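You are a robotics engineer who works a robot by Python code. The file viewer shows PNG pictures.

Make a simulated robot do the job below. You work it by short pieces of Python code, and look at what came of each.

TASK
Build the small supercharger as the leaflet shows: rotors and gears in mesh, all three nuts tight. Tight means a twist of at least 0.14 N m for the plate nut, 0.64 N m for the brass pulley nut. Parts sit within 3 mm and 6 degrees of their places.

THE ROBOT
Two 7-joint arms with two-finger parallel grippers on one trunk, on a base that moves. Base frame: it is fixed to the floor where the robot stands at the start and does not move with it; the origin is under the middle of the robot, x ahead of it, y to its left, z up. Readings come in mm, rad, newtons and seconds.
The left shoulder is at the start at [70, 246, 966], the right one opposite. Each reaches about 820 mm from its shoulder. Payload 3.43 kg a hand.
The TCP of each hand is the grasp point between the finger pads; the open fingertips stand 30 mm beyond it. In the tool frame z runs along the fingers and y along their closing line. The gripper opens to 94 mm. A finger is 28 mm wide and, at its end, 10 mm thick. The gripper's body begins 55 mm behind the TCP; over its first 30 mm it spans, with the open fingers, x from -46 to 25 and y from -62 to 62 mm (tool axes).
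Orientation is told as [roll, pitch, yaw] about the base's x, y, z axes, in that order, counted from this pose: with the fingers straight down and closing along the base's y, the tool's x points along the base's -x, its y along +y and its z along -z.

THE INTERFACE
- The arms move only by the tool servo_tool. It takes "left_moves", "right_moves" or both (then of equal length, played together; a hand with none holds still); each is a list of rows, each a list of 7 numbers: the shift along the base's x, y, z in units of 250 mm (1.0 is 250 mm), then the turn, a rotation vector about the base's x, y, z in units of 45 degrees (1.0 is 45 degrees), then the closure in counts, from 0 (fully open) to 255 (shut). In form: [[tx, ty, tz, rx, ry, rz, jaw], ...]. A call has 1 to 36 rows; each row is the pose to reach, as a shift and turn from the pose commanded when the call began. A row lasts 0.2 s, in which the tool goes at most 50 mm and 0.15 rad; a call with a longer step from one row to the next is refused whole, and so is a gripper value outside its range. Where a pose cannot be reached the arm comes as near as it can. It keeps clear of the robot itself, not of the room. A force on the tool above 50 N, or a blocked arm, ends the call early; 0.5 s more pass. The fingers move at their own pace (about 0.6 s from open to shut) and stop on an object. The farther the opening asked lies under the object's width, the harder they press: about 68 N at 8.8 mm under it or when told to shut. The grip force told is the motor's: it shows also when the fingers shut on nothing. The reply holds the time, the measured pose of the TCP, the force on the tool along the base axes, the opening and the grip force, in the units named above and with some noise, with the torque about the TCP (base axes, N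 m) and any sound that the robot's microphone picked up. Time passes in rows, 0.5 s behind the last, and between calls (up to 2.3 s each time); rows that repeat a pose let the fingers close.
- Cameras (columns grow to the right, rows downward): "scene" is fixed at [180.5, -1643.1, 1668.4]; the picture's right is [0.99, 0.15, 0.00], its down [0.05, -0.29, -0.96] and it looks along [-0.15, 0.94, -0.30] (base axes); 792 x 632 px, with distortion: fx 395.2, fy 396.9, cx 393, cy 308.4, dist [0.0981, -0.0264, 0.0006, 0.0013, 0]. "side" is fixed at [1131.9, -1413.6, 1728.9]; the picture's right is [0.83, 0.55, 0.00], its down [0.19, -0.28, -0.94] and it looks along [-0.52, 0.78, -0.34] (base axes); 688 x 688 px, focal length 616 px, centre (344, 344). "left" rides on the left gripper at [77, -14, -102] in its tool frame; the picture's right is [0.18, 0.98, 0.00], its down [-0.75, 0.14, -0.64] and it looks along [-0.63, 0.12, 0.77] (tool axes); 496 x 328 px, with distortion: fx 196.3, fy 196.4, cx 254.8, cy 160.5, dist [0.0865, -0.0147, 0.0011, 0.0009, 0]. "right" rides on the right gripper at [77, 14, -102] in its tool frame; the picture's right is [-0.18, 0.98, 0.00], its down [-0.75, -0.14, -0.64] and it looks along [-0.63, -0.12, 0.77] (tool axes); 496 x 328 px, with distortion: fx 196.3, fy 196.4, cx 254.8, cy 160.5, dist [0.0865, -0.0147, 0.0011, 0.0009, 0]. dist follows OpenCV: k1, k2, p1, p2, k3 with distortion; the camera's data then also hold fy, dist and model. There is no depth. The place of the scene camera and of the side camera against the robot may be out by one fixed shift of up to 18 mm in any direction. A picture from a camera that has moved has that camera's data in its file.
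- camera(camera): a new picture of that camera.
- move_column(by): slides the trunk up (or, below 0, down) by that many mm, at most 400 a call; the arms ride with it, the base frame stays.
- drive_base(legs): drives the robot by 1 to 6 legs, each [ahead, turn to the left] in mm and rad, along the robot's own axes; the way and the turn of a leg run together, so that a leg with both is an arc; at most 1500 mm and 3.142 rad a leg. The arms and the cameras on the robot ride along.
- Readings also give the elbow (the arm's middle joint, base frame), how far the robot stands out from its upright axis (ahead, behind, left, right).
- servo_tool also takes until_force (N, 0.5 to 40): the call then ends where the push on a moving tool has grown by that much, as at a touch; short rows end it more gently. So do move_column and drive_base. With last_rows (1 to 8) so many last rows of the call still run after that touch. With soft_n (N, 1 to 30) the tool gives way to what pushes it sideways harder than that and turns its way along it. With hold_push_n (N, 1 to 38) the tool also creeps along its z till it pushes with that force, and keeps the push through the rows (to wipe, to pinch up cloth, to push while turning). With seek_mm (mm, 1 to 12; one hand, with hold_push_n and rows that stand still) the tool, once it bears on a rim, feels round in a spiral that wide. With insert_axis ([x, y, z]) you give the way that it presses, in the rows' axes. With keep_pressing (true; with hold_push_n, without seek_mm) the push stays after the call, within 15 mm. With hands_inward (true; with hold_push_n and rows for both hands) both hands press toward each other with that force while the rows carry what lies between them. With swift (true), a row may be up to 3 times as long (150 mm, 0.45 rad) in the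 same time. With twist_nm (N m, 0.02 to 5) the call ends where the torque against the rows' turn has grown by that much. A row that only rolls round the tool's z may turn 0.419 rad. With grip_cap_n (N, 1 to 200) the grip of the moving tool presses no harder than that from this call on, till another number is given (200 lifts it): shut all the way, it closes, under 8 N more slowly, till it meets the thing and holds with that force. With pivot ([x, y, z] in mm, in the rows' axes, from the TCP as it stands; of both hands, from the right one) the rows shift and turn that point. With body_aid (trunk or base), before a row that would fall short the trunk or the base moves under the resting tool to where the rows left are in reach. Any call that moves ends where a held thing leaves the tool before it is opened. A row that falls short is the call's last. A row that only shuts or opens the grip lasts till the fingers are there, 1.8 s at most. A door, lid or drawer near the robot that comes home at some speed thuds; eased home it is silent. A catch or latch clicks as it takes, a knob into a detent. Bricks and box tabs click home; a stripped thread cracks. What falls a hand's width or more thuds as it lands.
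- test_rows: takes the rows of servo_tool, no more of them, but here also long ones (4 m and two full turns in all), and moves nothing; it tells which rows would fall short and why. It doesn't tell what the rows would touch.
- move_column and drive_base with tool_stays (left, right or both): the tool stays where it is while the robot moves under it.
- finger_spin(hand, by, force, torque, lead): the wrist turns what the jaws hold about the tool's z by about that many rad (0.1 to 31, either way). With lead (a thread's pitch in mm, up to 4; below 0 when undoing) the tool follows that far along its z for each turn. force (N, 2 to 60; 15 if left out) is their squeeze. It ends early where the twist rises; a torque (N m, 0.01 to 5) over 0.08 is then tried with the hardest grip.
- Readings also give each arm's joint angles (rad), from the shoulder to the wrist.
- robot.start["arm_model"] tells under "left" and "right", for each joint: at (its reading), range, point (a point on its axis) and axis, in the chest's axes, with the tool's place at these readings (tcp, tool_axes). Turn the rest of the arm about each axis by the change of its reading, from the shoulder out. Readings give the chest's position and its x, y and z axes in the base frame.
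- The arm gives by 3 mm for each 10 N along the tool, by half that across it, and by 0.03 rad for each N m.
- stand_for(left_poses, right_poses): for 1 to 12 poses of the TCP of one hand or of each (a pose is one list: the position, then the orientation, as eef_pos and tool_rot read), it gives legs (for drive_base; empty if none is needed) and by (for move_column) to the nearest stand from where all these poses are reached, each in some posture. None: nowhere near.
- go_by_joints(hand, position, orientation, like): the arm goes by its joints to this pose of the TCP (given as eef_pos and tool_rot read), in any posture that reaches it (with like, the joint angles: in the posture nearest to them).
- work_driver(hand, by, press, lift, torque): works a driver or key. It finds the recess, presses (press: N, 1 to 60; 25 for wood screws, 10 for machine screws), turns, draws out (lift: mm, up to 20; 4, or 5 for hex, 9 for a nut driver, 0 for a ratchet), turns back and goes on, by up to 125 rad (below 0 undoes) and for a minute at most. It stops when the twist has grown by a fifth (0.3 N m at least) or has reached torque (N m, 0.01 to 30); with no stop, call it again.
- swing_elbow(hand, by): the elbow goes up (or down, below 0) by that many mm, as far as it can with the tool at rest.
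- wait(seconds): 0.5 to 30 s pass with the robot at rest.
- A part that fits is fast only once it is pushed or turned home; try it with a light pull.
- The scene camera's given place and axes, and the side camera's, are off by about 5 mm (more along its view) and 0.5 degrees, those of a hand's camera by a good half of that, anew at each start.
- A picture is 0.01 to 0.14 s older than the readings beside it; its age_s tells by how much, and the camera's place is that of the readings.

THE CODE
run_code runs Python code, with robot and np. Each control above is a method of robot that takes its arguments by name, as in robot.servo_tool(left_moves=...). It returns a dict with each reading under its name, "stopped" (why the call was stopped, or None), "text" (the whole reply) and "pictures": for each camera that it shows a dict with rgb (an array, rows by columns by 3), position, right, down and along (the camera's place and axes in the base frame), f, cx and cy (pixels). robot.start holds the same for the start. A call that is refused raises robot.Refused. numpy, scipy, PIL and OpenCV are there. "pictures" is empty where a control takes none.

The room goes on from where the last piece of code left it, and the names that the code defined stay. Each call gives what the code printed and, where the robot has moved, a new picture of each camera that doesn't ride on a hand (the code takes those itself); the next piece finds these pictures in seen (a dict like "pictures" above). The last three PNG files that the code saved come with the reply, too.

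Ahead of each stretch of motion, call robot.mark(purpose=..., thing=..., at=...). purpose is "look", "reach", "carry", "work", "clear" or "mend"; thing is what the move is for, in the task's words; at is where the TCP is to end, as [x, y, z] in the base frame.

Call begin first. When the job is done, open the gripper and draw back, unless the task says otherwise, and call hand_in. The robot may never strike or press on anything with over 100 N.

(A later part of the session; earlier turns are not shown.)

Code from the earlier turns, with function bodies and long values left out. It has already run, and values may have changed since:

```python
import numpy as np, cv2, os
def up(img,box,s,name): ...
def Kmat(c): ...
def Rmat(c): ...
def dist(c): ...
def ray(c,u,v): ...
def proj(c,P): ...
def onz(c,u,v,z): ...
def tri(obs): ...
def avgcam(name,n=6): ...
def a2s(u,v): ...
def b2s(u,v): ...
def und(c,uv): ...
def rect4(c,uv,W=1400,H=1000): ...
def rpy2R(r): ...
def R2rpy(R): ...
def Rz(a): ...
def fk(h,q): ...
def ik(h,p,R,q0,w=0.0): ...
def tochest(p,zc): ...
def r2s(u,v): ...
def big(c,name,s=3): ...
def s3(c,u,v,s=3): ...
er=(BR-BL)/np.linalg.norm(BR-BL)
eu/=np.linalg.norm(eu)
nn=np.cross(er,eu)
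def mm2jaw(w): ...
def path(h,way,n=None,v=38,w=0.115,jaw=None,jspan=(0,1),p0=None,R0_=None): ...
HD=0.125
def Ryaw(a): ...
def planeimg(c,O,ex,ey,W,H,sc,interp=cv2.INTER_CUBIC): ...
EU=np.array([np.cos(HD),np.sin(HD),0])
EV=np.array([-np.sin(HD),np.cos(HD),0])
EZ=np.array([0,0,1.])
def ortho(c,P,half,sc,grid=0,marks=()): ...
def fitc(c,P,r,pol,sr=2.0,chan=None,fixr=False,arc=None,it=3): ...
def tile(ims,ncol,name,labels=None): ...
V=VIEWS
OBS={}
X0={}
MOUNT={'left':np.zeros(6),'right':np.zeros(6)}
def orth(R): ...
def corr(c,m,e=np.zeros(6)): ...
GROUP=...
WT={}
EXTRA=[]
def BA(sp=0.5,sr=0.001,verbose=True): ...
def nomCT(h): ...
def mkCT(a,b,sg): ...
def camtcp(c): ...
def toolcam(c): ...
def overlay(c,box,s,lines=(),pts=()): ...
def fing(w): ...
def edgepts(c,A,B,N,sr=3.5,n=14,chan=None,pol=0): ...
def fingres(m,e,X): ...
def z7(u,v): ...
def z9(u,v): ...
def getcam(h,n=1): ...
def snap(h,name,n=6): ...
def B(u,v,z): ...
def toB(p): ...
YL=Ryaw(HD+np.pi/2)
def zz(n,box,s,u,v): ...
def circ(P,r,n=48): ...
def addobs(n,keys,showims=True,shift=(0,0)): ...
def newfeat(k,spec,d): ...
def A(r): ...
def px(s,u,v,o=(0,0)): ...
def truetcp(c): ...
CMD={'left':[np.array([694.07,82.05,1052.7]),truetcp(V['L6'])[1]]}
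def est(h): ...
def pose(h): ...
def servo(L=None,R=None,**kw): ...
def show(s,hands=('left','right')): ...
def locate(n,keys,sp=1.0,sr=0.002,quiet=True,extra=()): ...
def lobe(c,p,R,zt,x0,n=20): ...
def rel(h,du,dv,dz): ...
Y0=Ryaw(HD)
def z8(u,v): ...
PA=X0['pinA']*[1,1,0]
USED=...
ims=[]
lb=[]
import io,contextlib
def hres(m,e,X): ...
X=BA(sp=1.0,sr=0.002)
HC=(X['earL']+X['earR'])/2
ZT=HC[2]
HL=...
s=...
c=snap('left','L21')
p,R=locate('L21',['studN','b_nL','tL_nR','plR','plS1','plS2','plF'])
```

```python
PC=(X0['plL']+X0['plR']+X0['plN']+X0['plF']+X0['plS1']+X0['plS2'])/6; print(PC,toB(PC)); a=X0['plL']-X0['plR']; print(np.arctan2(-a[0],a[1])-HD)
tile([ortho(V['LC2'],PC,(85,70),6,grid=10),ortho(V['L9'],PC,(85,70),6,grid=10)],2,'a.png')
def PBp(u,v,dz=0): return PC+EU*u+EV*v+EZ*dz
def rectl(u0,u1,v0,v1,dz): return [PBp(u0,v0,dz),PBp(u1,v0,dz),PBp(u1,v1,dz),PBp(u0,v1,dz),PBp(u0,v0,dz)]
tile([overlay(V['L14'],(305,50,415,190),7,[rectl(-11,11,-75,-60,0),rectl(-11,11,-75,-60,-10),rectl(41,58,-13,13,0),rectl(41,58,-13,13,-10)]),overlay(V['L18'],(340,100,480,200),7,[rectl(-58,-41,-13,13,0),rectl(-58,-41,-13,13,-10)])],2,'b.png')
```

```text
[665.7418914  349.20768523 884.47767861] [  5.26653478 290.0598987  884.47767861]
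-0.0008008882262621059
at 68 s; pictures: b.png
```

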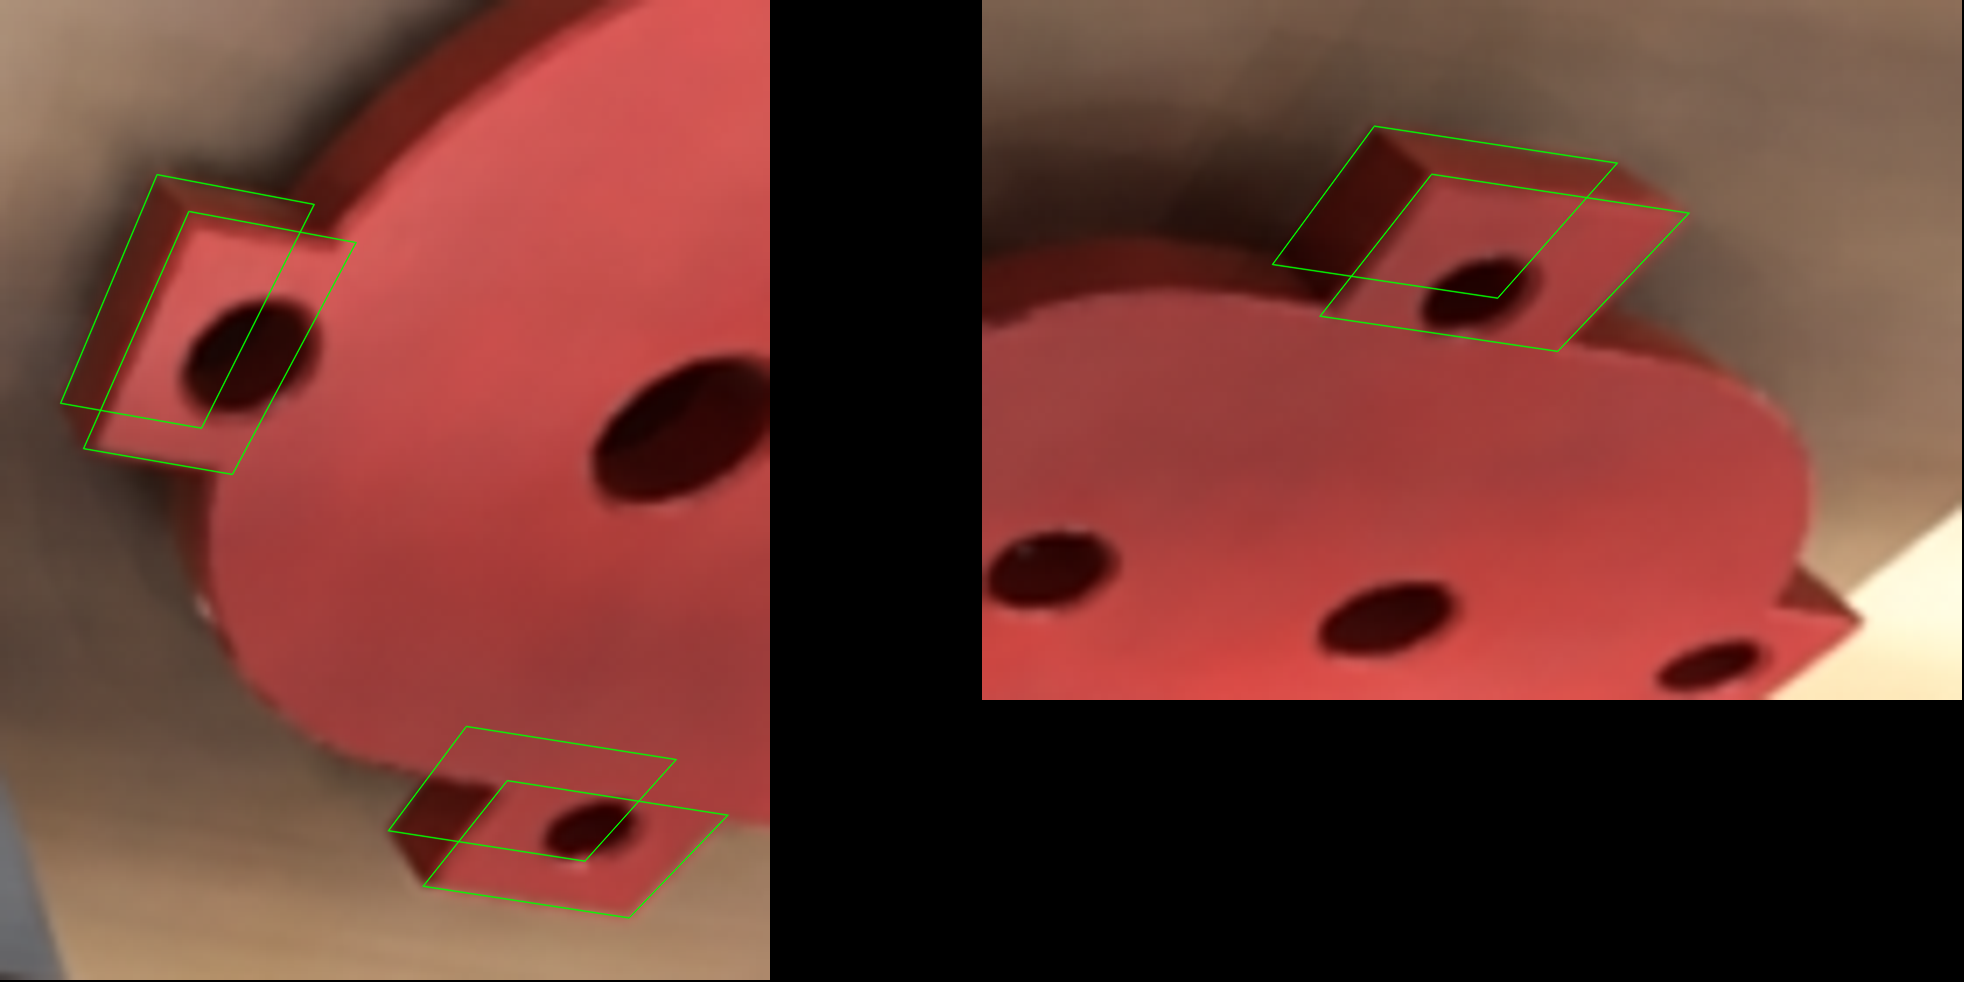

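View /workdir/runs/start0/a.png

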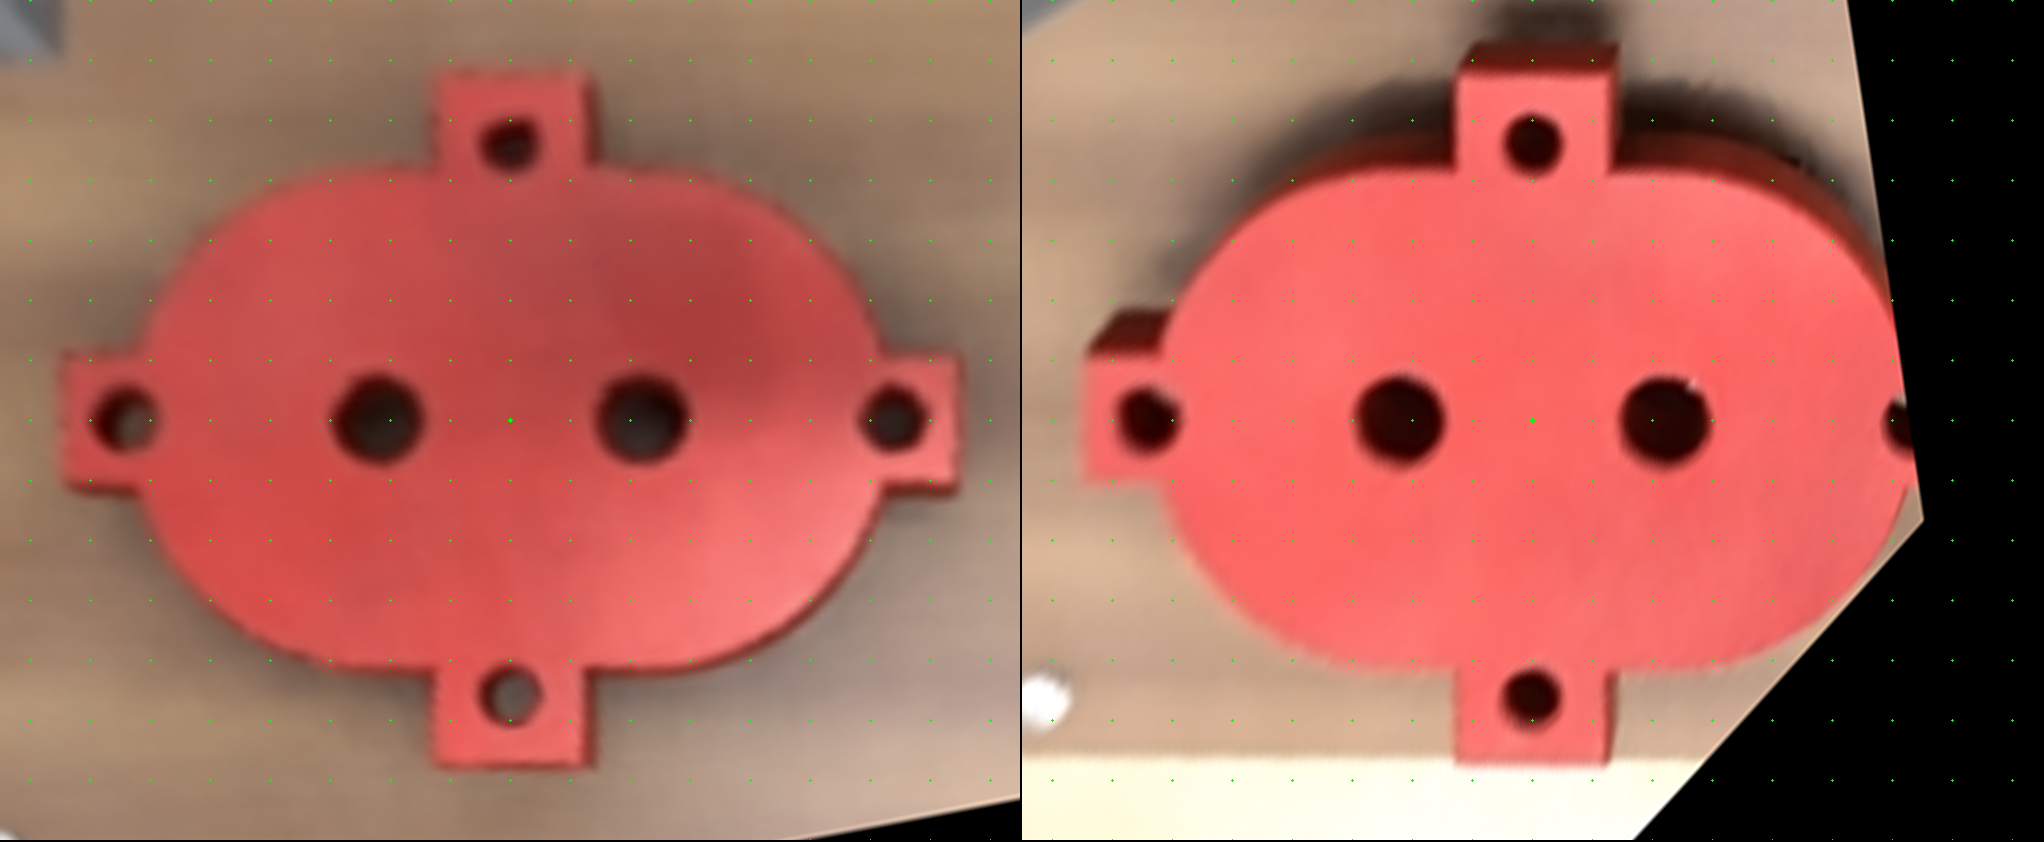

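```python
CMD['left']=[p-EZ*1.5,R.copy()]
robot.mark(purpose='clear',thing='dowel pin',at=list(rel('left',0,0,40)))
s=servo(path('left',[(pose('left')[0],None)],n=2,jaw=mm2jaw(21),jspan=(0,0.4)))
PG=PC*[1,1,0]+EV*30
robot.mark(purpose='reach',thing='red plate',at=list(PG+[0,0,907]))
s=servo(path('left',[(rel('left',0,1,28),Y0),(B(0,120,1005),Ryaw(HD+0.2)),(B(5,290,985),Ryaw(HD+1.35)),(PG+[0,0,955],YL),(PG+[0,0,926],YL)],jaw=0,jspan=(0.35,0.75),w=0.13)); show(s,['left'])
c=snap('left','L22'); big(c,'a.png',2)
p,R=locate('L22',['plR','plS1','plS2','plN','plF','tL_fL'])
print(toB(PG))
```

```text
t 72.3 stopped: None []
left B [  6.8 319.9 925. ] [-0.002 -0.001  1.568] est-cmd [ 1.5 -0.2 -1. ] F [-0.2, -0.1, -0.4] T [0.0, 0.0, -0.02] open 94.0 g 0.1 q [ 2.11  1.26  0.82  2.1   1.14  1.54 -1.25]
L22 TCP B [  6.88 320.24 925.92] [-0.      0.0031  1.5683] vs cmd [ 1.61  0.18 -0.08] [('plR', 12.2, [16.0, -0.1]), ('plS1', 8.1, [-0.1, 0.1]), ('plS2', 7.5, [-0.0, 0.2]), ('plN', 5.3, [-1.0, -0.2]), ('plF', 5.0, [-0.2, 0.1]), ('tL_fL', 5.0, [2.3, -0.1])]
[  5.26653478 320.0598987    0.        ]
at 72 s; pictures: scene, side, a.png
```

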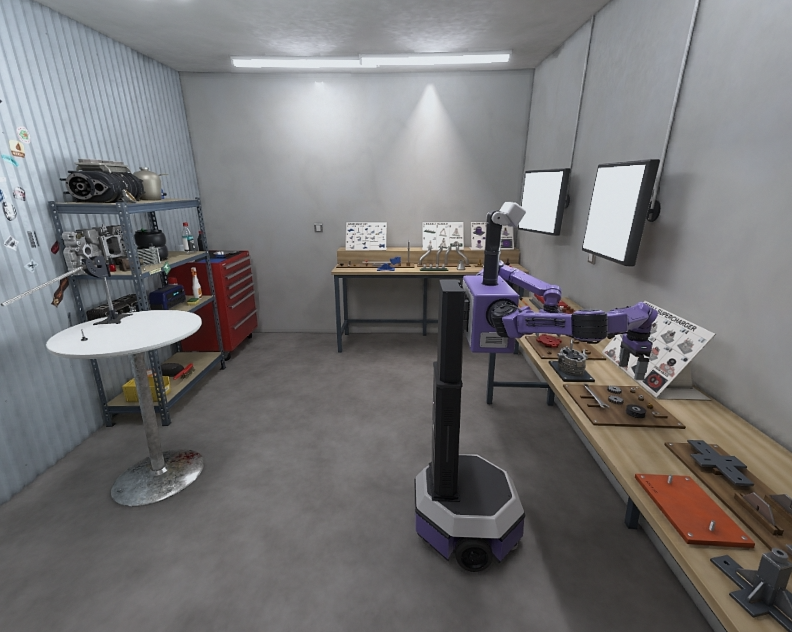

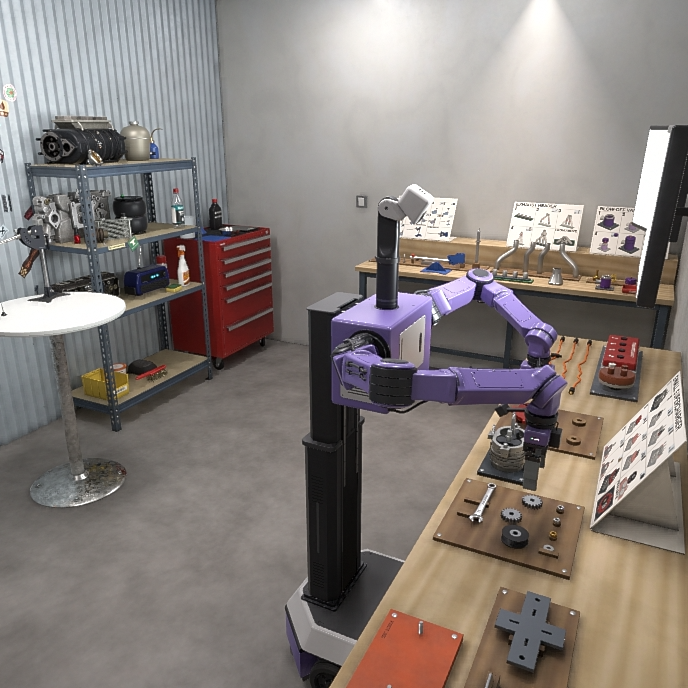

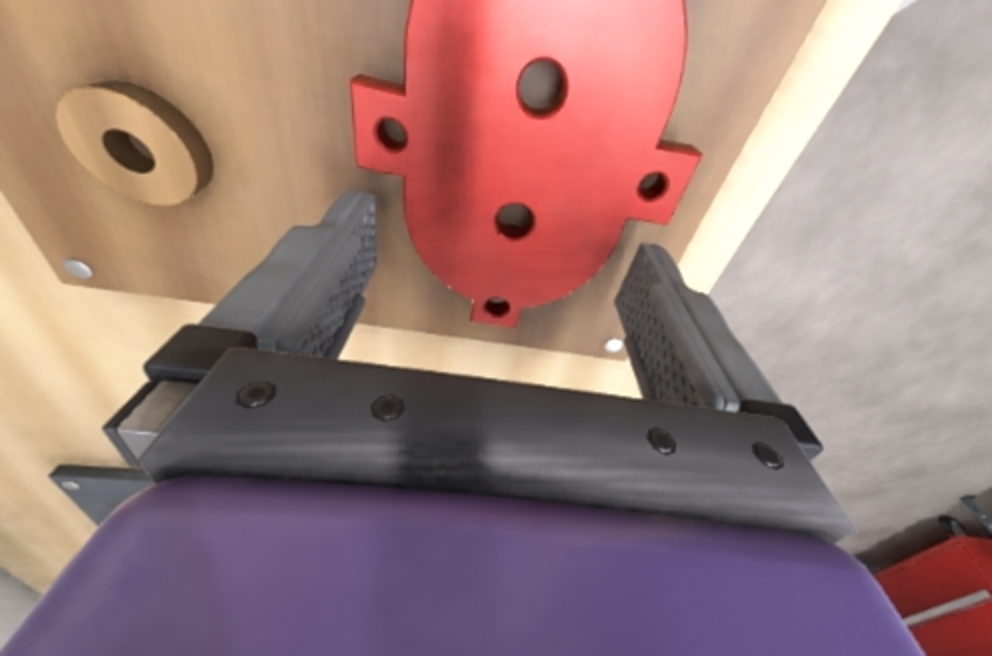

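```python
p,R=locate('L22',['plS1','plS2','plN','plF','plL','tL_nL'])
CMD['left']=[(p+est('left')[0])/2,R.copy()]
PG=PC*[1,1,0]+EV*29.2
s=servo(path('left',[(PG+[0,0,918],YL),(PG+[0,0,906.5],YL)],v=6),until_force=8); show(s,['left'])
if not s['stopped']:
    s=servo(path('left',[(pose('left')[0],None)],n=1,jaw=255)); show(s,['left'])
c=snap('left','L23'); big(c,'a.png',2)
def plate_in_hand(c,zt):
    t=toolcam(c); out={}
    for k,(x,y,r) in {'S1':(51,0,7.3),'S2':(7,0,7.3),'N':(29,46,4.7),'F':(29,-46,4.7),'L':(-35,0,5.3)}.items():
        q,r2,res=fitc(t,[x,y,zt],r,-1,chan=(1,-0.5,-0.5),sr=3); out[k]=q; print(k,q.round(2),round(r2,2),round(res,2))
    return out
PH=plate_in_hand(c,est('left')[0][2]-884.5)
```

```text
L22 TCP B [  6.82 320.4  925.02] [-0.0044 -0.0003  1.5677] vs cmd [ 1.55  0.34 -0.98] [('plS1', 8.0, [0.3, -0.1]), ('plS2', 7.5, [0.2, 0.4]), ('plN', 5.3, [-0.3, -0.0]), ('plF', 5.0, [-0.3, 0.1]), ('plL', 5.8, [0.1, -0.3]), ('tL_nL', 4.8, [-0.2, 0.1])]
t 73.7 stopped: None []
left B [  5.2 318.1 906.9] [-0.002 -0.002  1.568] est-cmd [-0.1 -1.1  0.4] F [0.2, -0.4, 0.2] T [0.01, 0.01, 0.01] open 94.0 g 0.0 q [ 2.07  1.25  0.8   2.09  1.13  1.48 -1.21]
t 74.3 stopped: None []
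left B [  5.3 318.1 906.8] [-0.002  0.     1.567] est-cmd [ 0.  -1.1  0.3] F [-0.6, -0.1, 0.7] T [-0.01, -0.03, 0.0] open 83.5 g 68.1 q [ 2.07  1.25  0.81  2.09  1.13  1.48 -1.21]
S1 [50.16 -0.09 22.32] 7.27 0.05
S2 [ 6.14  0.2  22.32] 7.35 0.09
N [28.29 46.11 22.32] 4.74 0.06
F [ 28.14 -45.97  22.32] 4.73 0.07
L [-36.03   0.24  22.32] 5.23 0.14
at 74 s; pictures: scene, side, a.png
```

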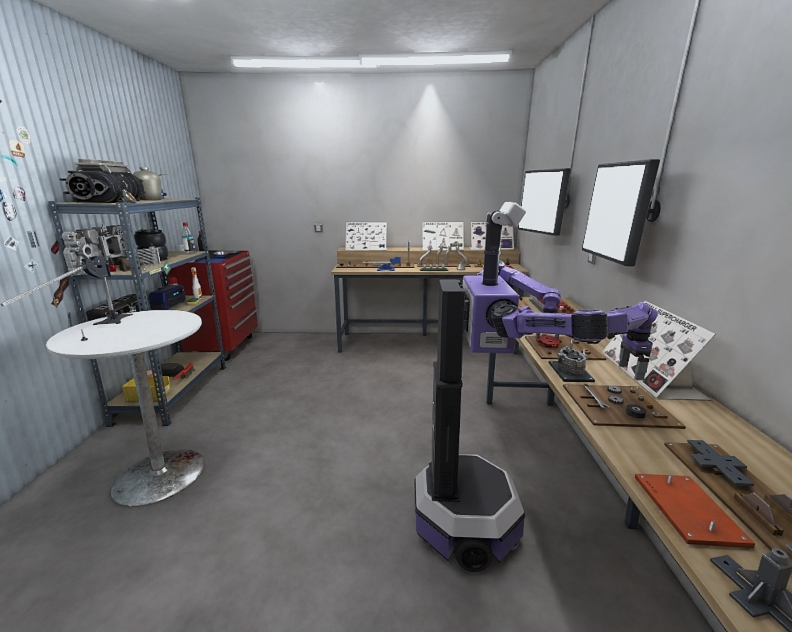

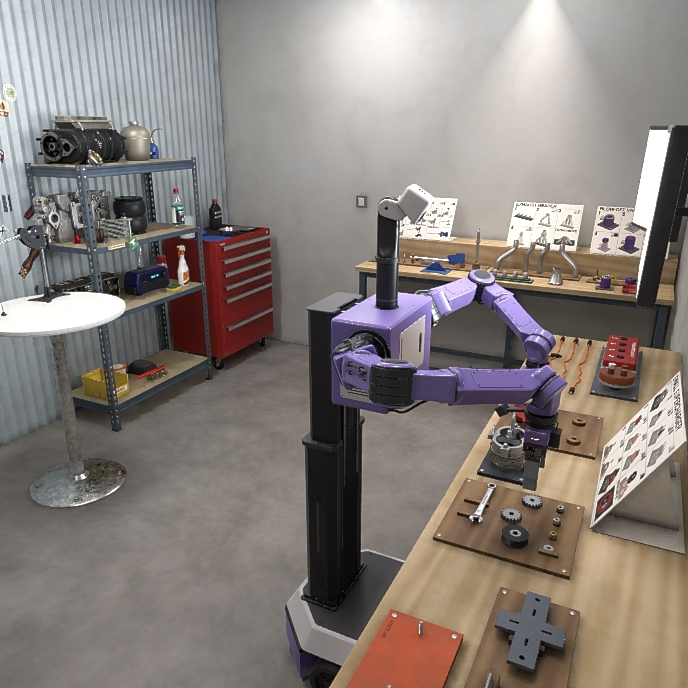

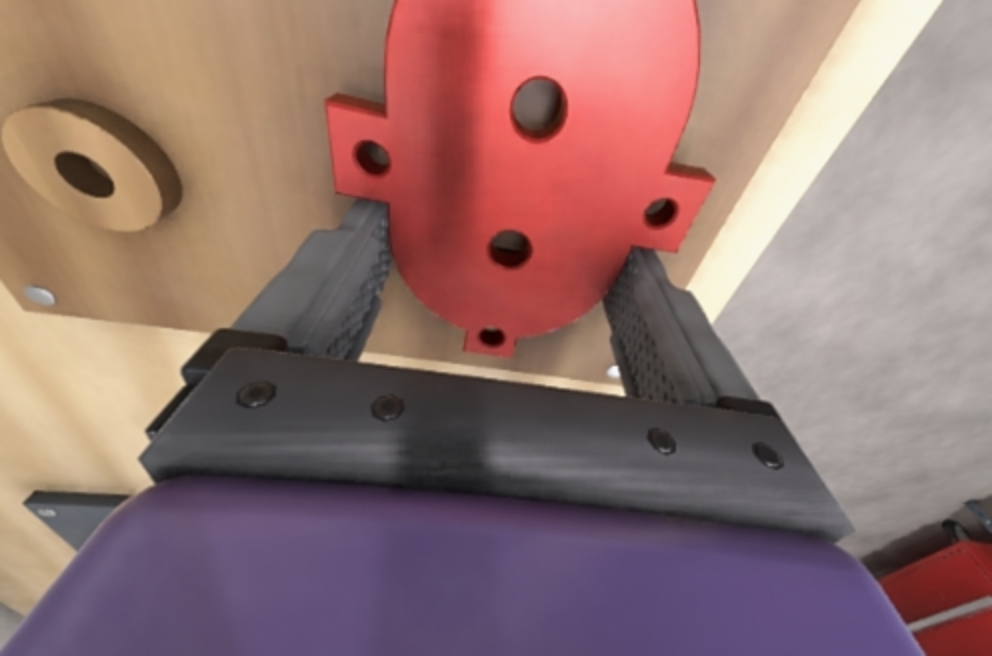

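```python
robot.mark(purpose='carry',thing='red plate',at=list(B(0,28.2,1033)))
p0=pose('left')[0]
s=servo(path('left',[((p0[0],p0[1],940),YL),(B(4,255,1015),YL),(B(1,140,1046),YL),(B(0,40,1046),YL),(B(0,28.2,1035),YL)],v=36)); show(s,['left'])
c=snap('left','L24'); big(c,'a.png',3)
PH2=plate_in_hand(c,22.32)
print({k:proj(c,X0[k])[0].round().tolist() for k in X0 if k[0] in 'tbs'})
```

```text
t 77.6 stopped: None []
left B [  -0.4   26.7 1036.9] [-0.     0.     1.568] est-cmd [-0.4 -1.5  1.9] F [-0.1, -0.1, -3.3] T [0.1, 0.03, 0.03] open 83.5 g 67.9 q [ 2.06  0.4   1.26  1.87  1.49  1.62 -0.7 ]
S1 [50.16 -0.06 22.32] 7.43 0.1
S2 [ 6.13  0.16 22.32] 7.39 0.15
N [28.38 46.   22.32] 4.78 0.05
F [ 28.28 -45.71  22.32] 4.94 0.06
L [-36.04   0.21  22.32] 5.36 0.12
{'tL_nR': [280.0, 148.0], 'tL_nL': [254.0, 226.0], 'tL_fR': [113.0, 121.0], 'tL_fL': [141.0, 215.0], 'b_nR': [327.0, -39.0], 'b_nL': [281.0, 114.0], 'b_fL': [213.0, 101.0], 'tR_nL': [385.0, -154.0], 'tR_fL': [15.0, -245.0], 'tR_fR': [-6120082.0, -23944053.0], 'studN': [311.0, 81.0], 'studF': [204.0, 59.0], 'b_fR': [220.0, -70.0]}
at 78 s; pictures: scene, side, a.png
```

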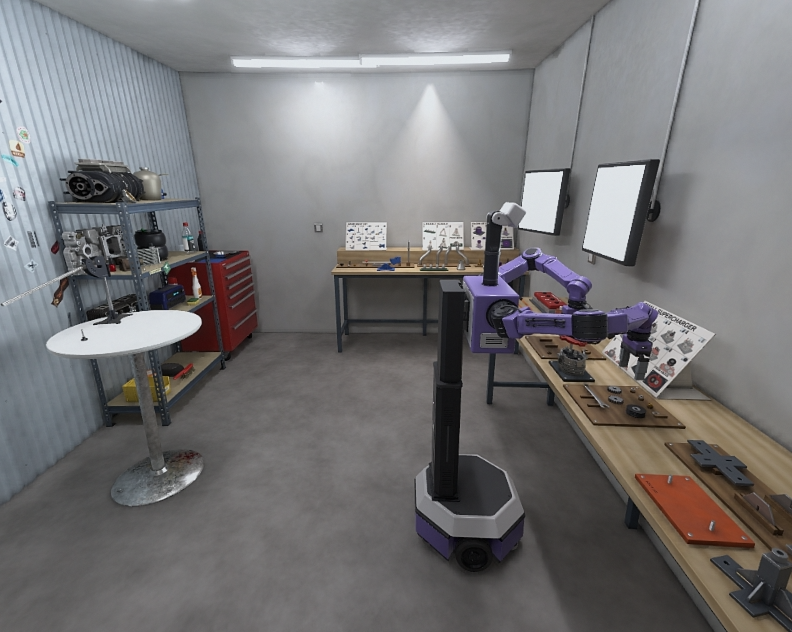

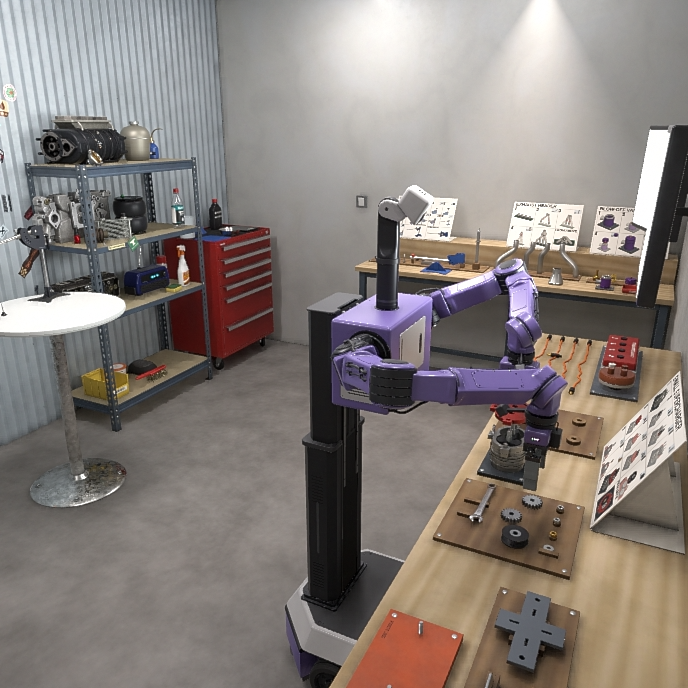

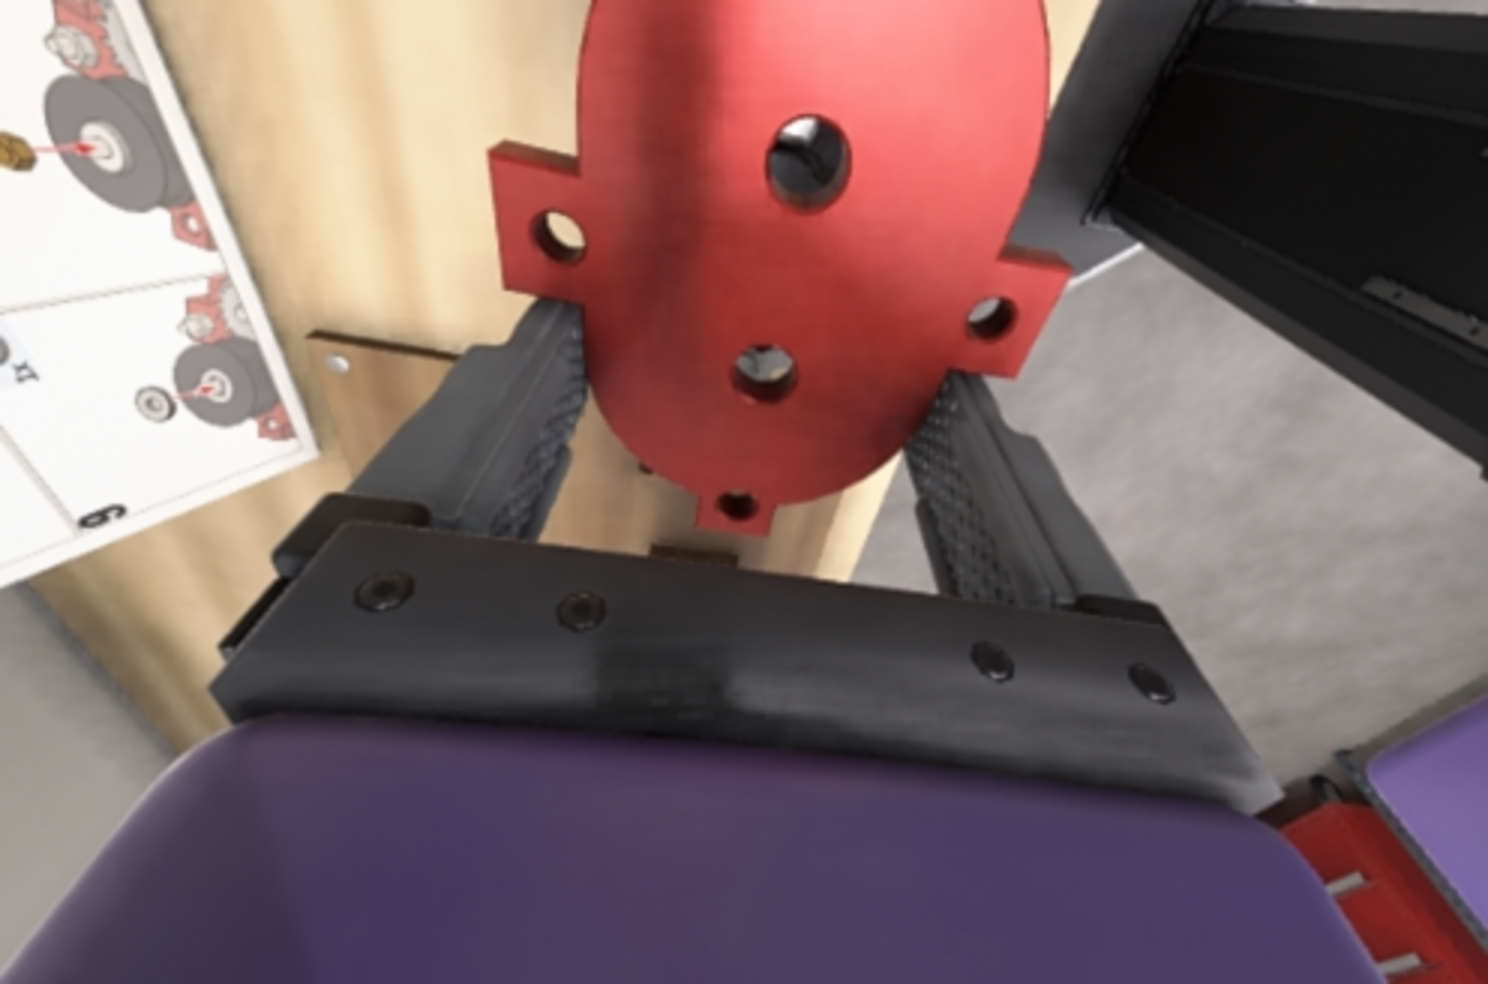

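```python
# leaflet marks, triangulated from earlier left-camera views, serve as extra fixed marks
def track(src,dst,P,half=9,nrm=None):
    """find 3D point P (on a plane) of view src in view dst by aligning plane patches"""
    ex,ey=(er,-eu) if nrm=='leaf' else (-EV,-EU)
    sc=3; a=planeimg(src,P-ex*half-ey*half,ex,ey,2*half,2*half,sc).mean(2).astype(np.float32); m=5
    b=planeimg(dst,P-ex*(half+m)-ey*(half+m),ex,ey,2*(half+m),2*(half+m),sc).mean(2).astype(np.float32)
    r=cv2.matchTemplate(b,a,cv2.TM_CCOEFF_NORMED); y,x=np.unravel_index(r.argmax(),r.shape)
    if not(0<x<r.shape[1]-1 and 0<y<r.shape[0]-1): return None,0
    dx=0.5*(r[y,x-1]-r[y,x+1])/(r[y,x-1]-2*r[y,x]+r[y,x+1]); dy=0.5*(r[y-1,x]-r[y+1,x])/(r[y-1,x]-2*r[y,x]+r[y+1,x])
    Q=P+ex*((x+dx)/sc-m)+ey*((y+dy)/sc-m); return proj(dst,Q)[0],float(r.max())
LM={}
for k,uv5,uv6 in (('washer9',(232,42),(125,262)),('nine',(172,186),(92,332)),('hub9',(291,47),(163,253))):
    P,e=tri([(V['L5'],*px(2,*uv5)),(V['L6'],*px(2,*uv6))])
    for it in range(2):
        ob=[(V['L6'],*proj(V['L6'],P)[0])]
        for n in ('L3','L4','L5','L7','L8'):
            uv,q=track(V['L6'],V[n],P,nrm='leaf')
            if q>0.85: ob.append((V[n],*uv))
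        P,e=tri(ob)
    LM[k]=P; print(k,P.round(1),e)
n_=np.cross(LM['nine']-LM['washer9'],LM['hub9']-LM['washer9']); 
def onleaf(c,uv):
    d=ray(c,*uv); return c['position']+d*((LM['washer9']-c['position'])@nn)/(d@nn)
LM['hub10']=onleaf(V['L6'],px(2,98,101)); LM['nut10']=onleaf(V['L6'],px(2,82,40))
def leafobs(n,ref='L6'):
    out=[]
    for k,P in LM.items():
        u=proj(V[n],P)[0]
        if not(10<u[0]<486 and 10<u[1]<318): continue
        uv,q=track(V[ref],V[n],P,nrm='leaf')
        if q>0.85: out.append((k,P,uv,0.2))
    return out
p,R=locate('L24',['tL_fR'],extra=leafobs('L24'))
print('plate centre',toB(p+R@[28.2,0.07,34.3]).round(2))
```

```text
washer9 [928.2 242.8 899.3] [0.1, 0.2, 0.1, 0.0, 0.2]
nine [939.2 288.8 928.7] [0.2, 0.1, 0.1, 0.0, 0.3]
hub9 [917.  242.8 880. ] [0.2, 0.2, 0.1, 0.1, 0.2, 0.3]
L24 TCP B [  -0.32   27.12 1036.17] [0.0012 0.0001 1.5686] vs cmd [-0.32 -1.08  1.17] [('tL_fR', 4.8, [-0.2, -0.3]), ('washer9', 0.0, [-0.1, -0.0]), ('nine', 0.0, [0.1, 0.0]), ('hub9', 0.0, [-0.0, -0.0]), ('hub10', 0.0, [-0.0, 0.0]), ('nut10', 0.0, [0.1, 0.0])]
plate centre [  -0.49   -1.08 1001.87]
at 78 s; pictures: none, as the robot has not moved
```

```python
CMD['left']=[p.copy(),R.copy()]
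Rp=Ryaw(HD+np.pi/2+0.002)
s=servo(path('left',[(B(0,28.2,1030),Rp),(B(0,28.3,996.5),Rp)],v=6),until_force=6); show(s,['left'])
c=snap('left','L25'); big(c,'a.png',3)
p,R=locate('L25',['tL_fR'],extra=leafobs('L25'))
print('plate centre',toB(p+R@[28.2,0.07,34.3]).round(2))
```

```text
t 79.9 stopped: None []
left B [  1.4  28.4 996.1] [-0.     0.001  1.575] est-cmd [ 1.4  0.1 -0.4] F [-0.4, 0.4, -3.1] T [0.07, 0.05, 0.01] open 83.5 g 67.9 q [ 1.99  0.4   1.22  1.89  1.44  1.54 -0.64]
L25 TCP B [  0.58  28.17 995.66] [0.0004 0.0013 1.5758] vs cmd [ 0.58 -0.13 -0.84] [('tL_fR', 4.9, [0.1, -0.2]), ('washer9', 0.0, [-0.0, 0.0]), ('hub9', 0.0, [0.0, 0.0])]
plate centre [  0.64  -0.07 961.4 ]
at 80 s; pictures: scene, side, a.png
```

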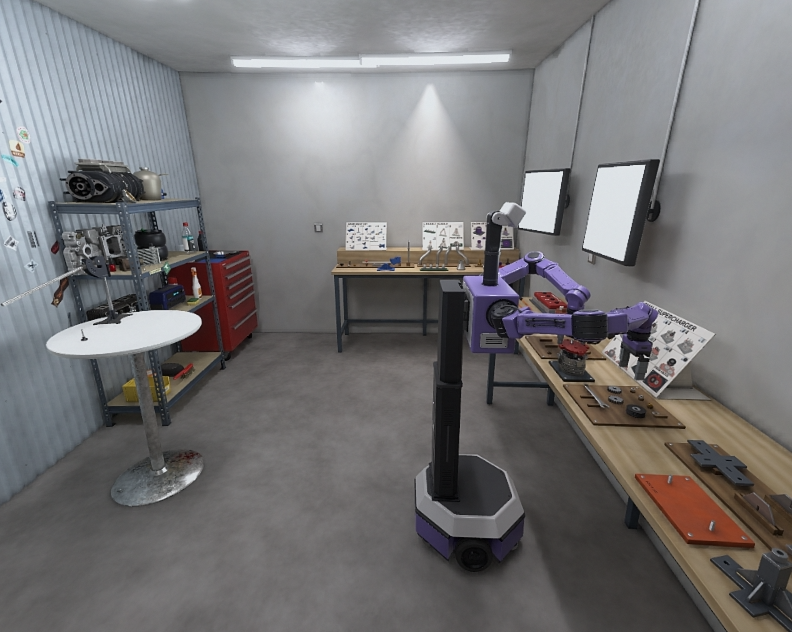

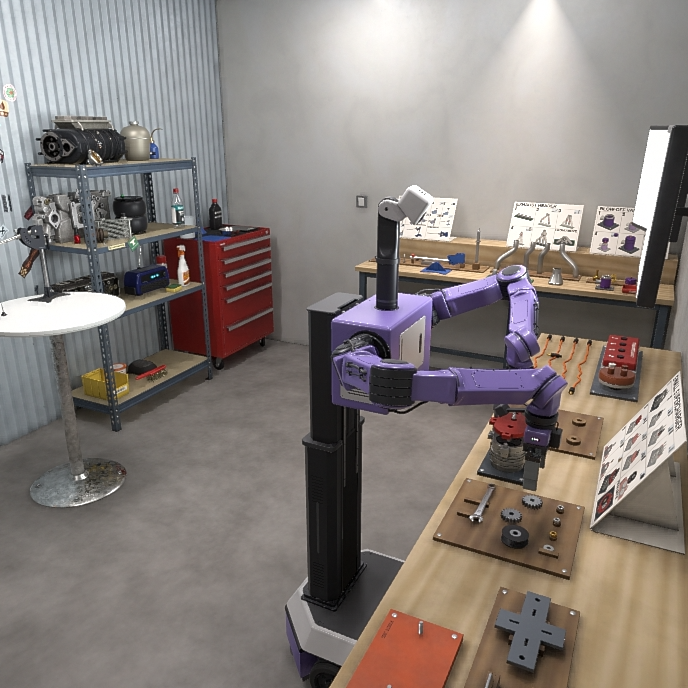

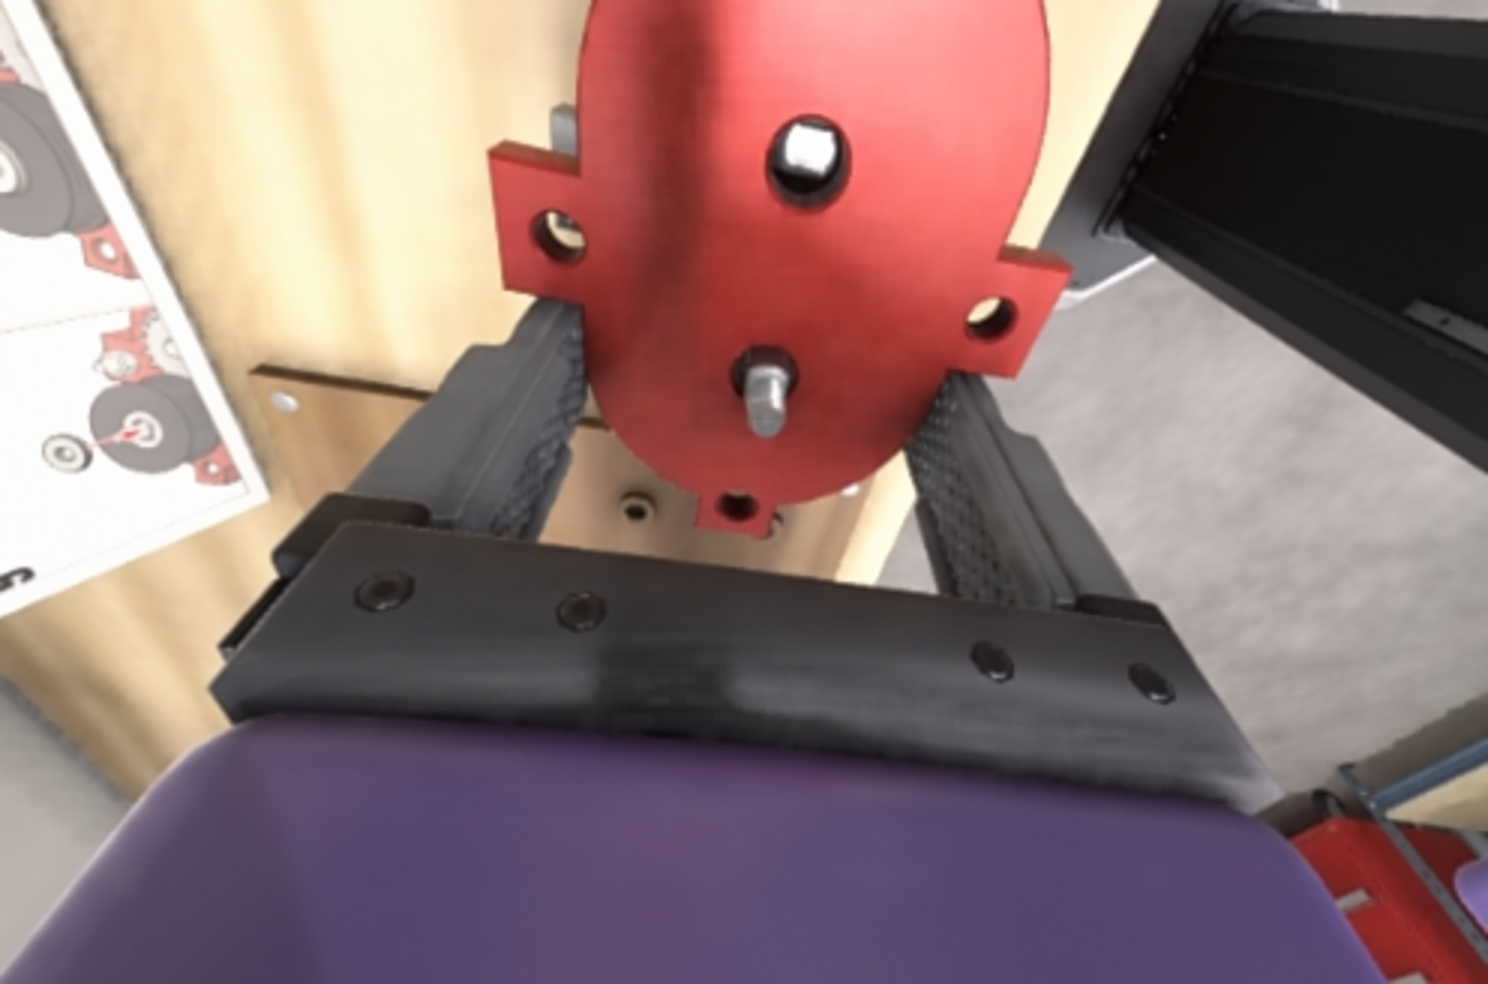

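```python
t=toolcam(c)
print('short top in tool',onz(t,*px(3,811,148),35.2).round(2),'long top',onz(t,*px(3,766,421),3.7).round(2))
CMD['left']=[p.copy(),R.copy()]
Rp=Ryaw(HD+np.pi/2+0.001)
s=servo(path('left',[(rel('left',-0.6,0,-1),Rp),(rel('left',-0.6,0.1,-31),Rp)],v=2.5),until_force=9); show(s,['left'])
c=snap('left','L26'); big(c,'a.png',3)
PH2=plate_in_hand(c,22.32)
```

```text
short top in tool [50.75  1.17 35.2 ] long top [5.43 0.66 3.7 ]
t 83.8 stopped: stopped in row 16 (left hand): the force on the tool changed by as much as was asked; the commanded pose now lies on the row's line, as far along as the tool got ["stopped in row 16 (left hand): the force on the tool changed by as much as was asked; the commanded pose now lies on the row's line, as far along as the tool got"]
left B [ -0.7  29.2 968.4] [-0.005  0.011  1.573] est-cmd [0. 0. 0.] F [1.5, 0.5, -1.7] T [0.0, 0.04, -0.03] open 83.5 g 67.9 q [ 1.94  0.4   1.19  1.9   1.4   1.48 -0.6 ]
S1 [49.91  0.01 22.32] 7.99 0.08
S2 [ 5.66  0.16 22.32] 7.82 0.1
N [28.07 46.18 22.32] 5.14 0.06
F [ 27.98 -46.04  22.32] 5.16 0.06
L [-35.95   1.01  22.32] 5.79 0.08
at 84 s; pictures: scene, side, a.png
```

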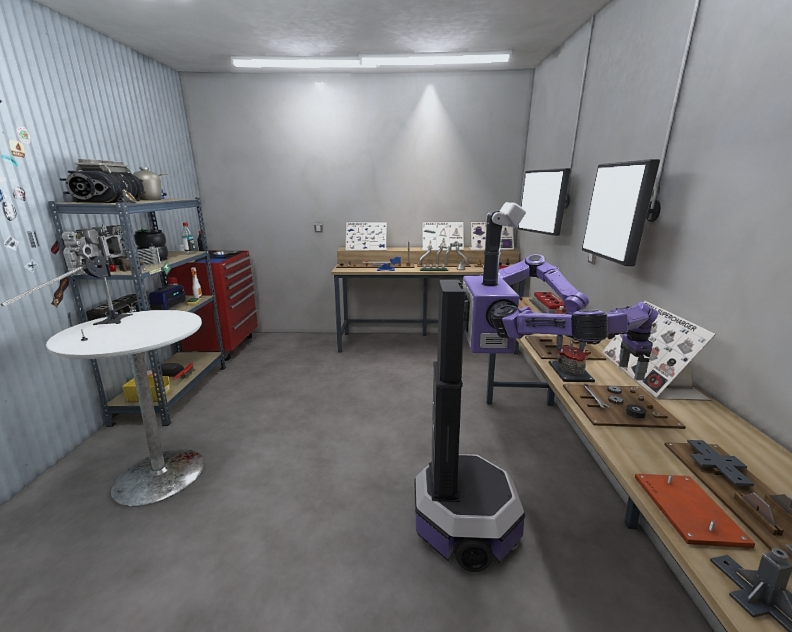

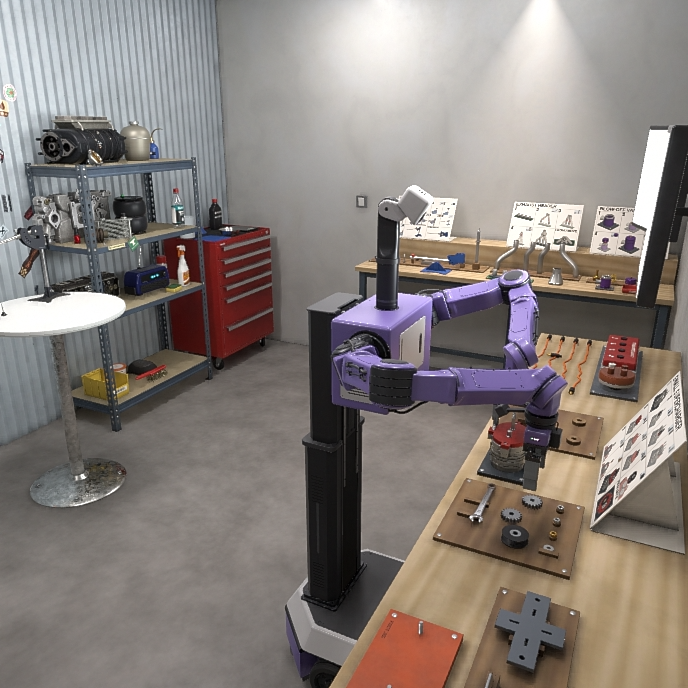

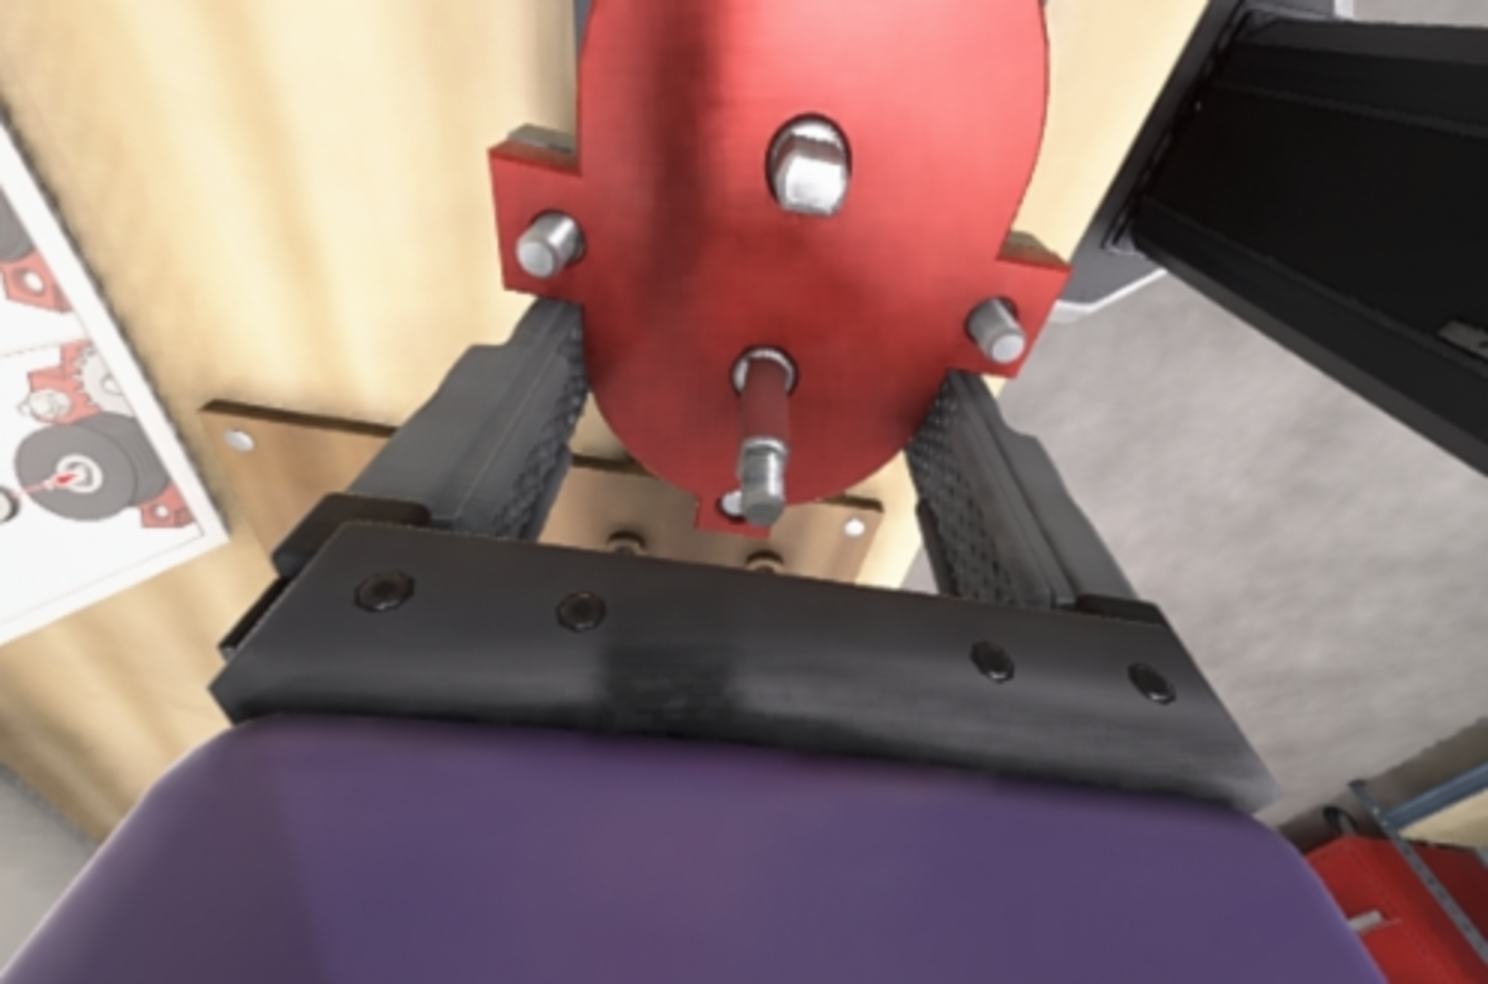

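```python
ims=[];lb=[]
A(newfeat('gearA',(5.8,-1,None),{'R4':px(3,734,125),'R3':px(3,312,430),'L11':px(2,144,162),'L16':px(2,153,209),'L13':px(2,47,202)}))
A(newfeat('gearB',(5.8,-1,None),{'R4':px(3,965,185),'L11':px(2,283,231),'L16':px(2,312,283),'L13':px(2,233,278),'L20':px(2,71,249)}))
A(newfeat('pulley',(12,1,None),{'R4':px(3,529,255),'R3':px(3,180,502)}))
A(newfeat('washer',(10,1,(0,0,1)),{'R4':px(3,620,389),'R3':px(3,309,563),'L11':px(2,89,260),'L16':px(2,82,311)}))
A(newfeat('brass',(3.8,-1,None),{'R4':px(3,704,393),'L11':px(2,143,276),'L16':px(2,146,331),'L13':px(2,65,332)}))
A(newfeat('nut2',(3.8,-1,None),{'R4':px(3,823,372),'L11':px(2,220,287),'L13':px(2,161,343),'L20':px(2,11,322)}))
A(newfeat('nut1',(3.8,-1,None),{'R4':px(3,951,352),'L11':px(2,292,298),'L20':px(2,113,333)}))
tile(ims,14,'a.png',lb)
A(addobs('R4',[]))
GROUP+= [['gearA','gearB'],['nut1','nut2']]
for (k,n) in OBS:
    if k in ('gearA','gearB','pulley','washer','brass','nut1','nut2'): WT[k,n]=0.3
X=BA(sp=1.0,sr=0.002,verbose=False)
HC=(X['earL']+X['earR'])/2; ZT=HC[2]
print(HC,MOUNT)
for k in ('gearA','gearB','pulley','washer','brass','nut2','nut1'): print(k,X0[k].round(2),toB(X0[k]).round(2))
tile([ortho(V['R4'],X0[k],22,8,grid=5) for k in ('nut1','nut2','brass','washer')]+[ortho(V['L13'],X0[k],22,8,grid=5) for k in ('nut2','brass')]+[ortho(V['L16'],X0[k],22,8,grid=5) for k in ('brass','washer')],4,'b.png')
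tile([ortho(V['R4'],X0[k],35,8,grid=0) for k in ('gearA','gearB','pulley')],3,'c.png')
```

```text
gearA [ 788.1 -182.4  872. ] [0.3, 0.6, 0.5, 0.6, 0.5]
gearB [ 811.9 -102.3  871.5] [0.3, 0.2, 0.9, 0.6, 0.7]
pulley [ 822.7 -261.4  881.1] [0.3, 0.3]
washer [ 891.8 -246.6  862.7] [0.5, 0.4, 0.3, 0.6]
brass [ 890.5 -206.5  870.5] [0.5, 0.9, 0.5, 0.1]
nut2 [ 882.7 -151.8  872.1] [0.3, 1.1, 0.3, 1.7]
nut1 [876.4 -97.4 872.2] [0.1, 0.9, 0.9]
[696.68064061  60.75621599 933.26602874] {'left': array([ 1.40160611,  2.04431688,  2.47917369, -0.0063103 , -0.00091837,  0.00283818]), 'right': array([-1.66442203,  0.81758117,  2.93299502,  0.00182406,  0.00165349,  0.00109334])}
gearA [ 788.7  -182.81  871.2 ] [  60.94 -253.14  871.2 ]
gearB [ 812.   -102.05  871.2 ] [  94.13 -175.91  871.2 ]
pulley [ 823.36 -261.71  881.46] [  85.49 -335.75  881.46]
washer [ 892.11 -246.87  862.95] [ 155.55 -329.59  862.95]
brass [ 891.02 -206.54  872.32] [ 159.49 -289.44  872.32]
nut2 [ 882.75 -151.57  873.88] [ 158.15 -233.87  873.88]
nut1 [876.97 -97.68 873.9 ] [ 159.13 -179.68  873.9 ]
at 84 s; pictures: a.png, b.png, c.png
```

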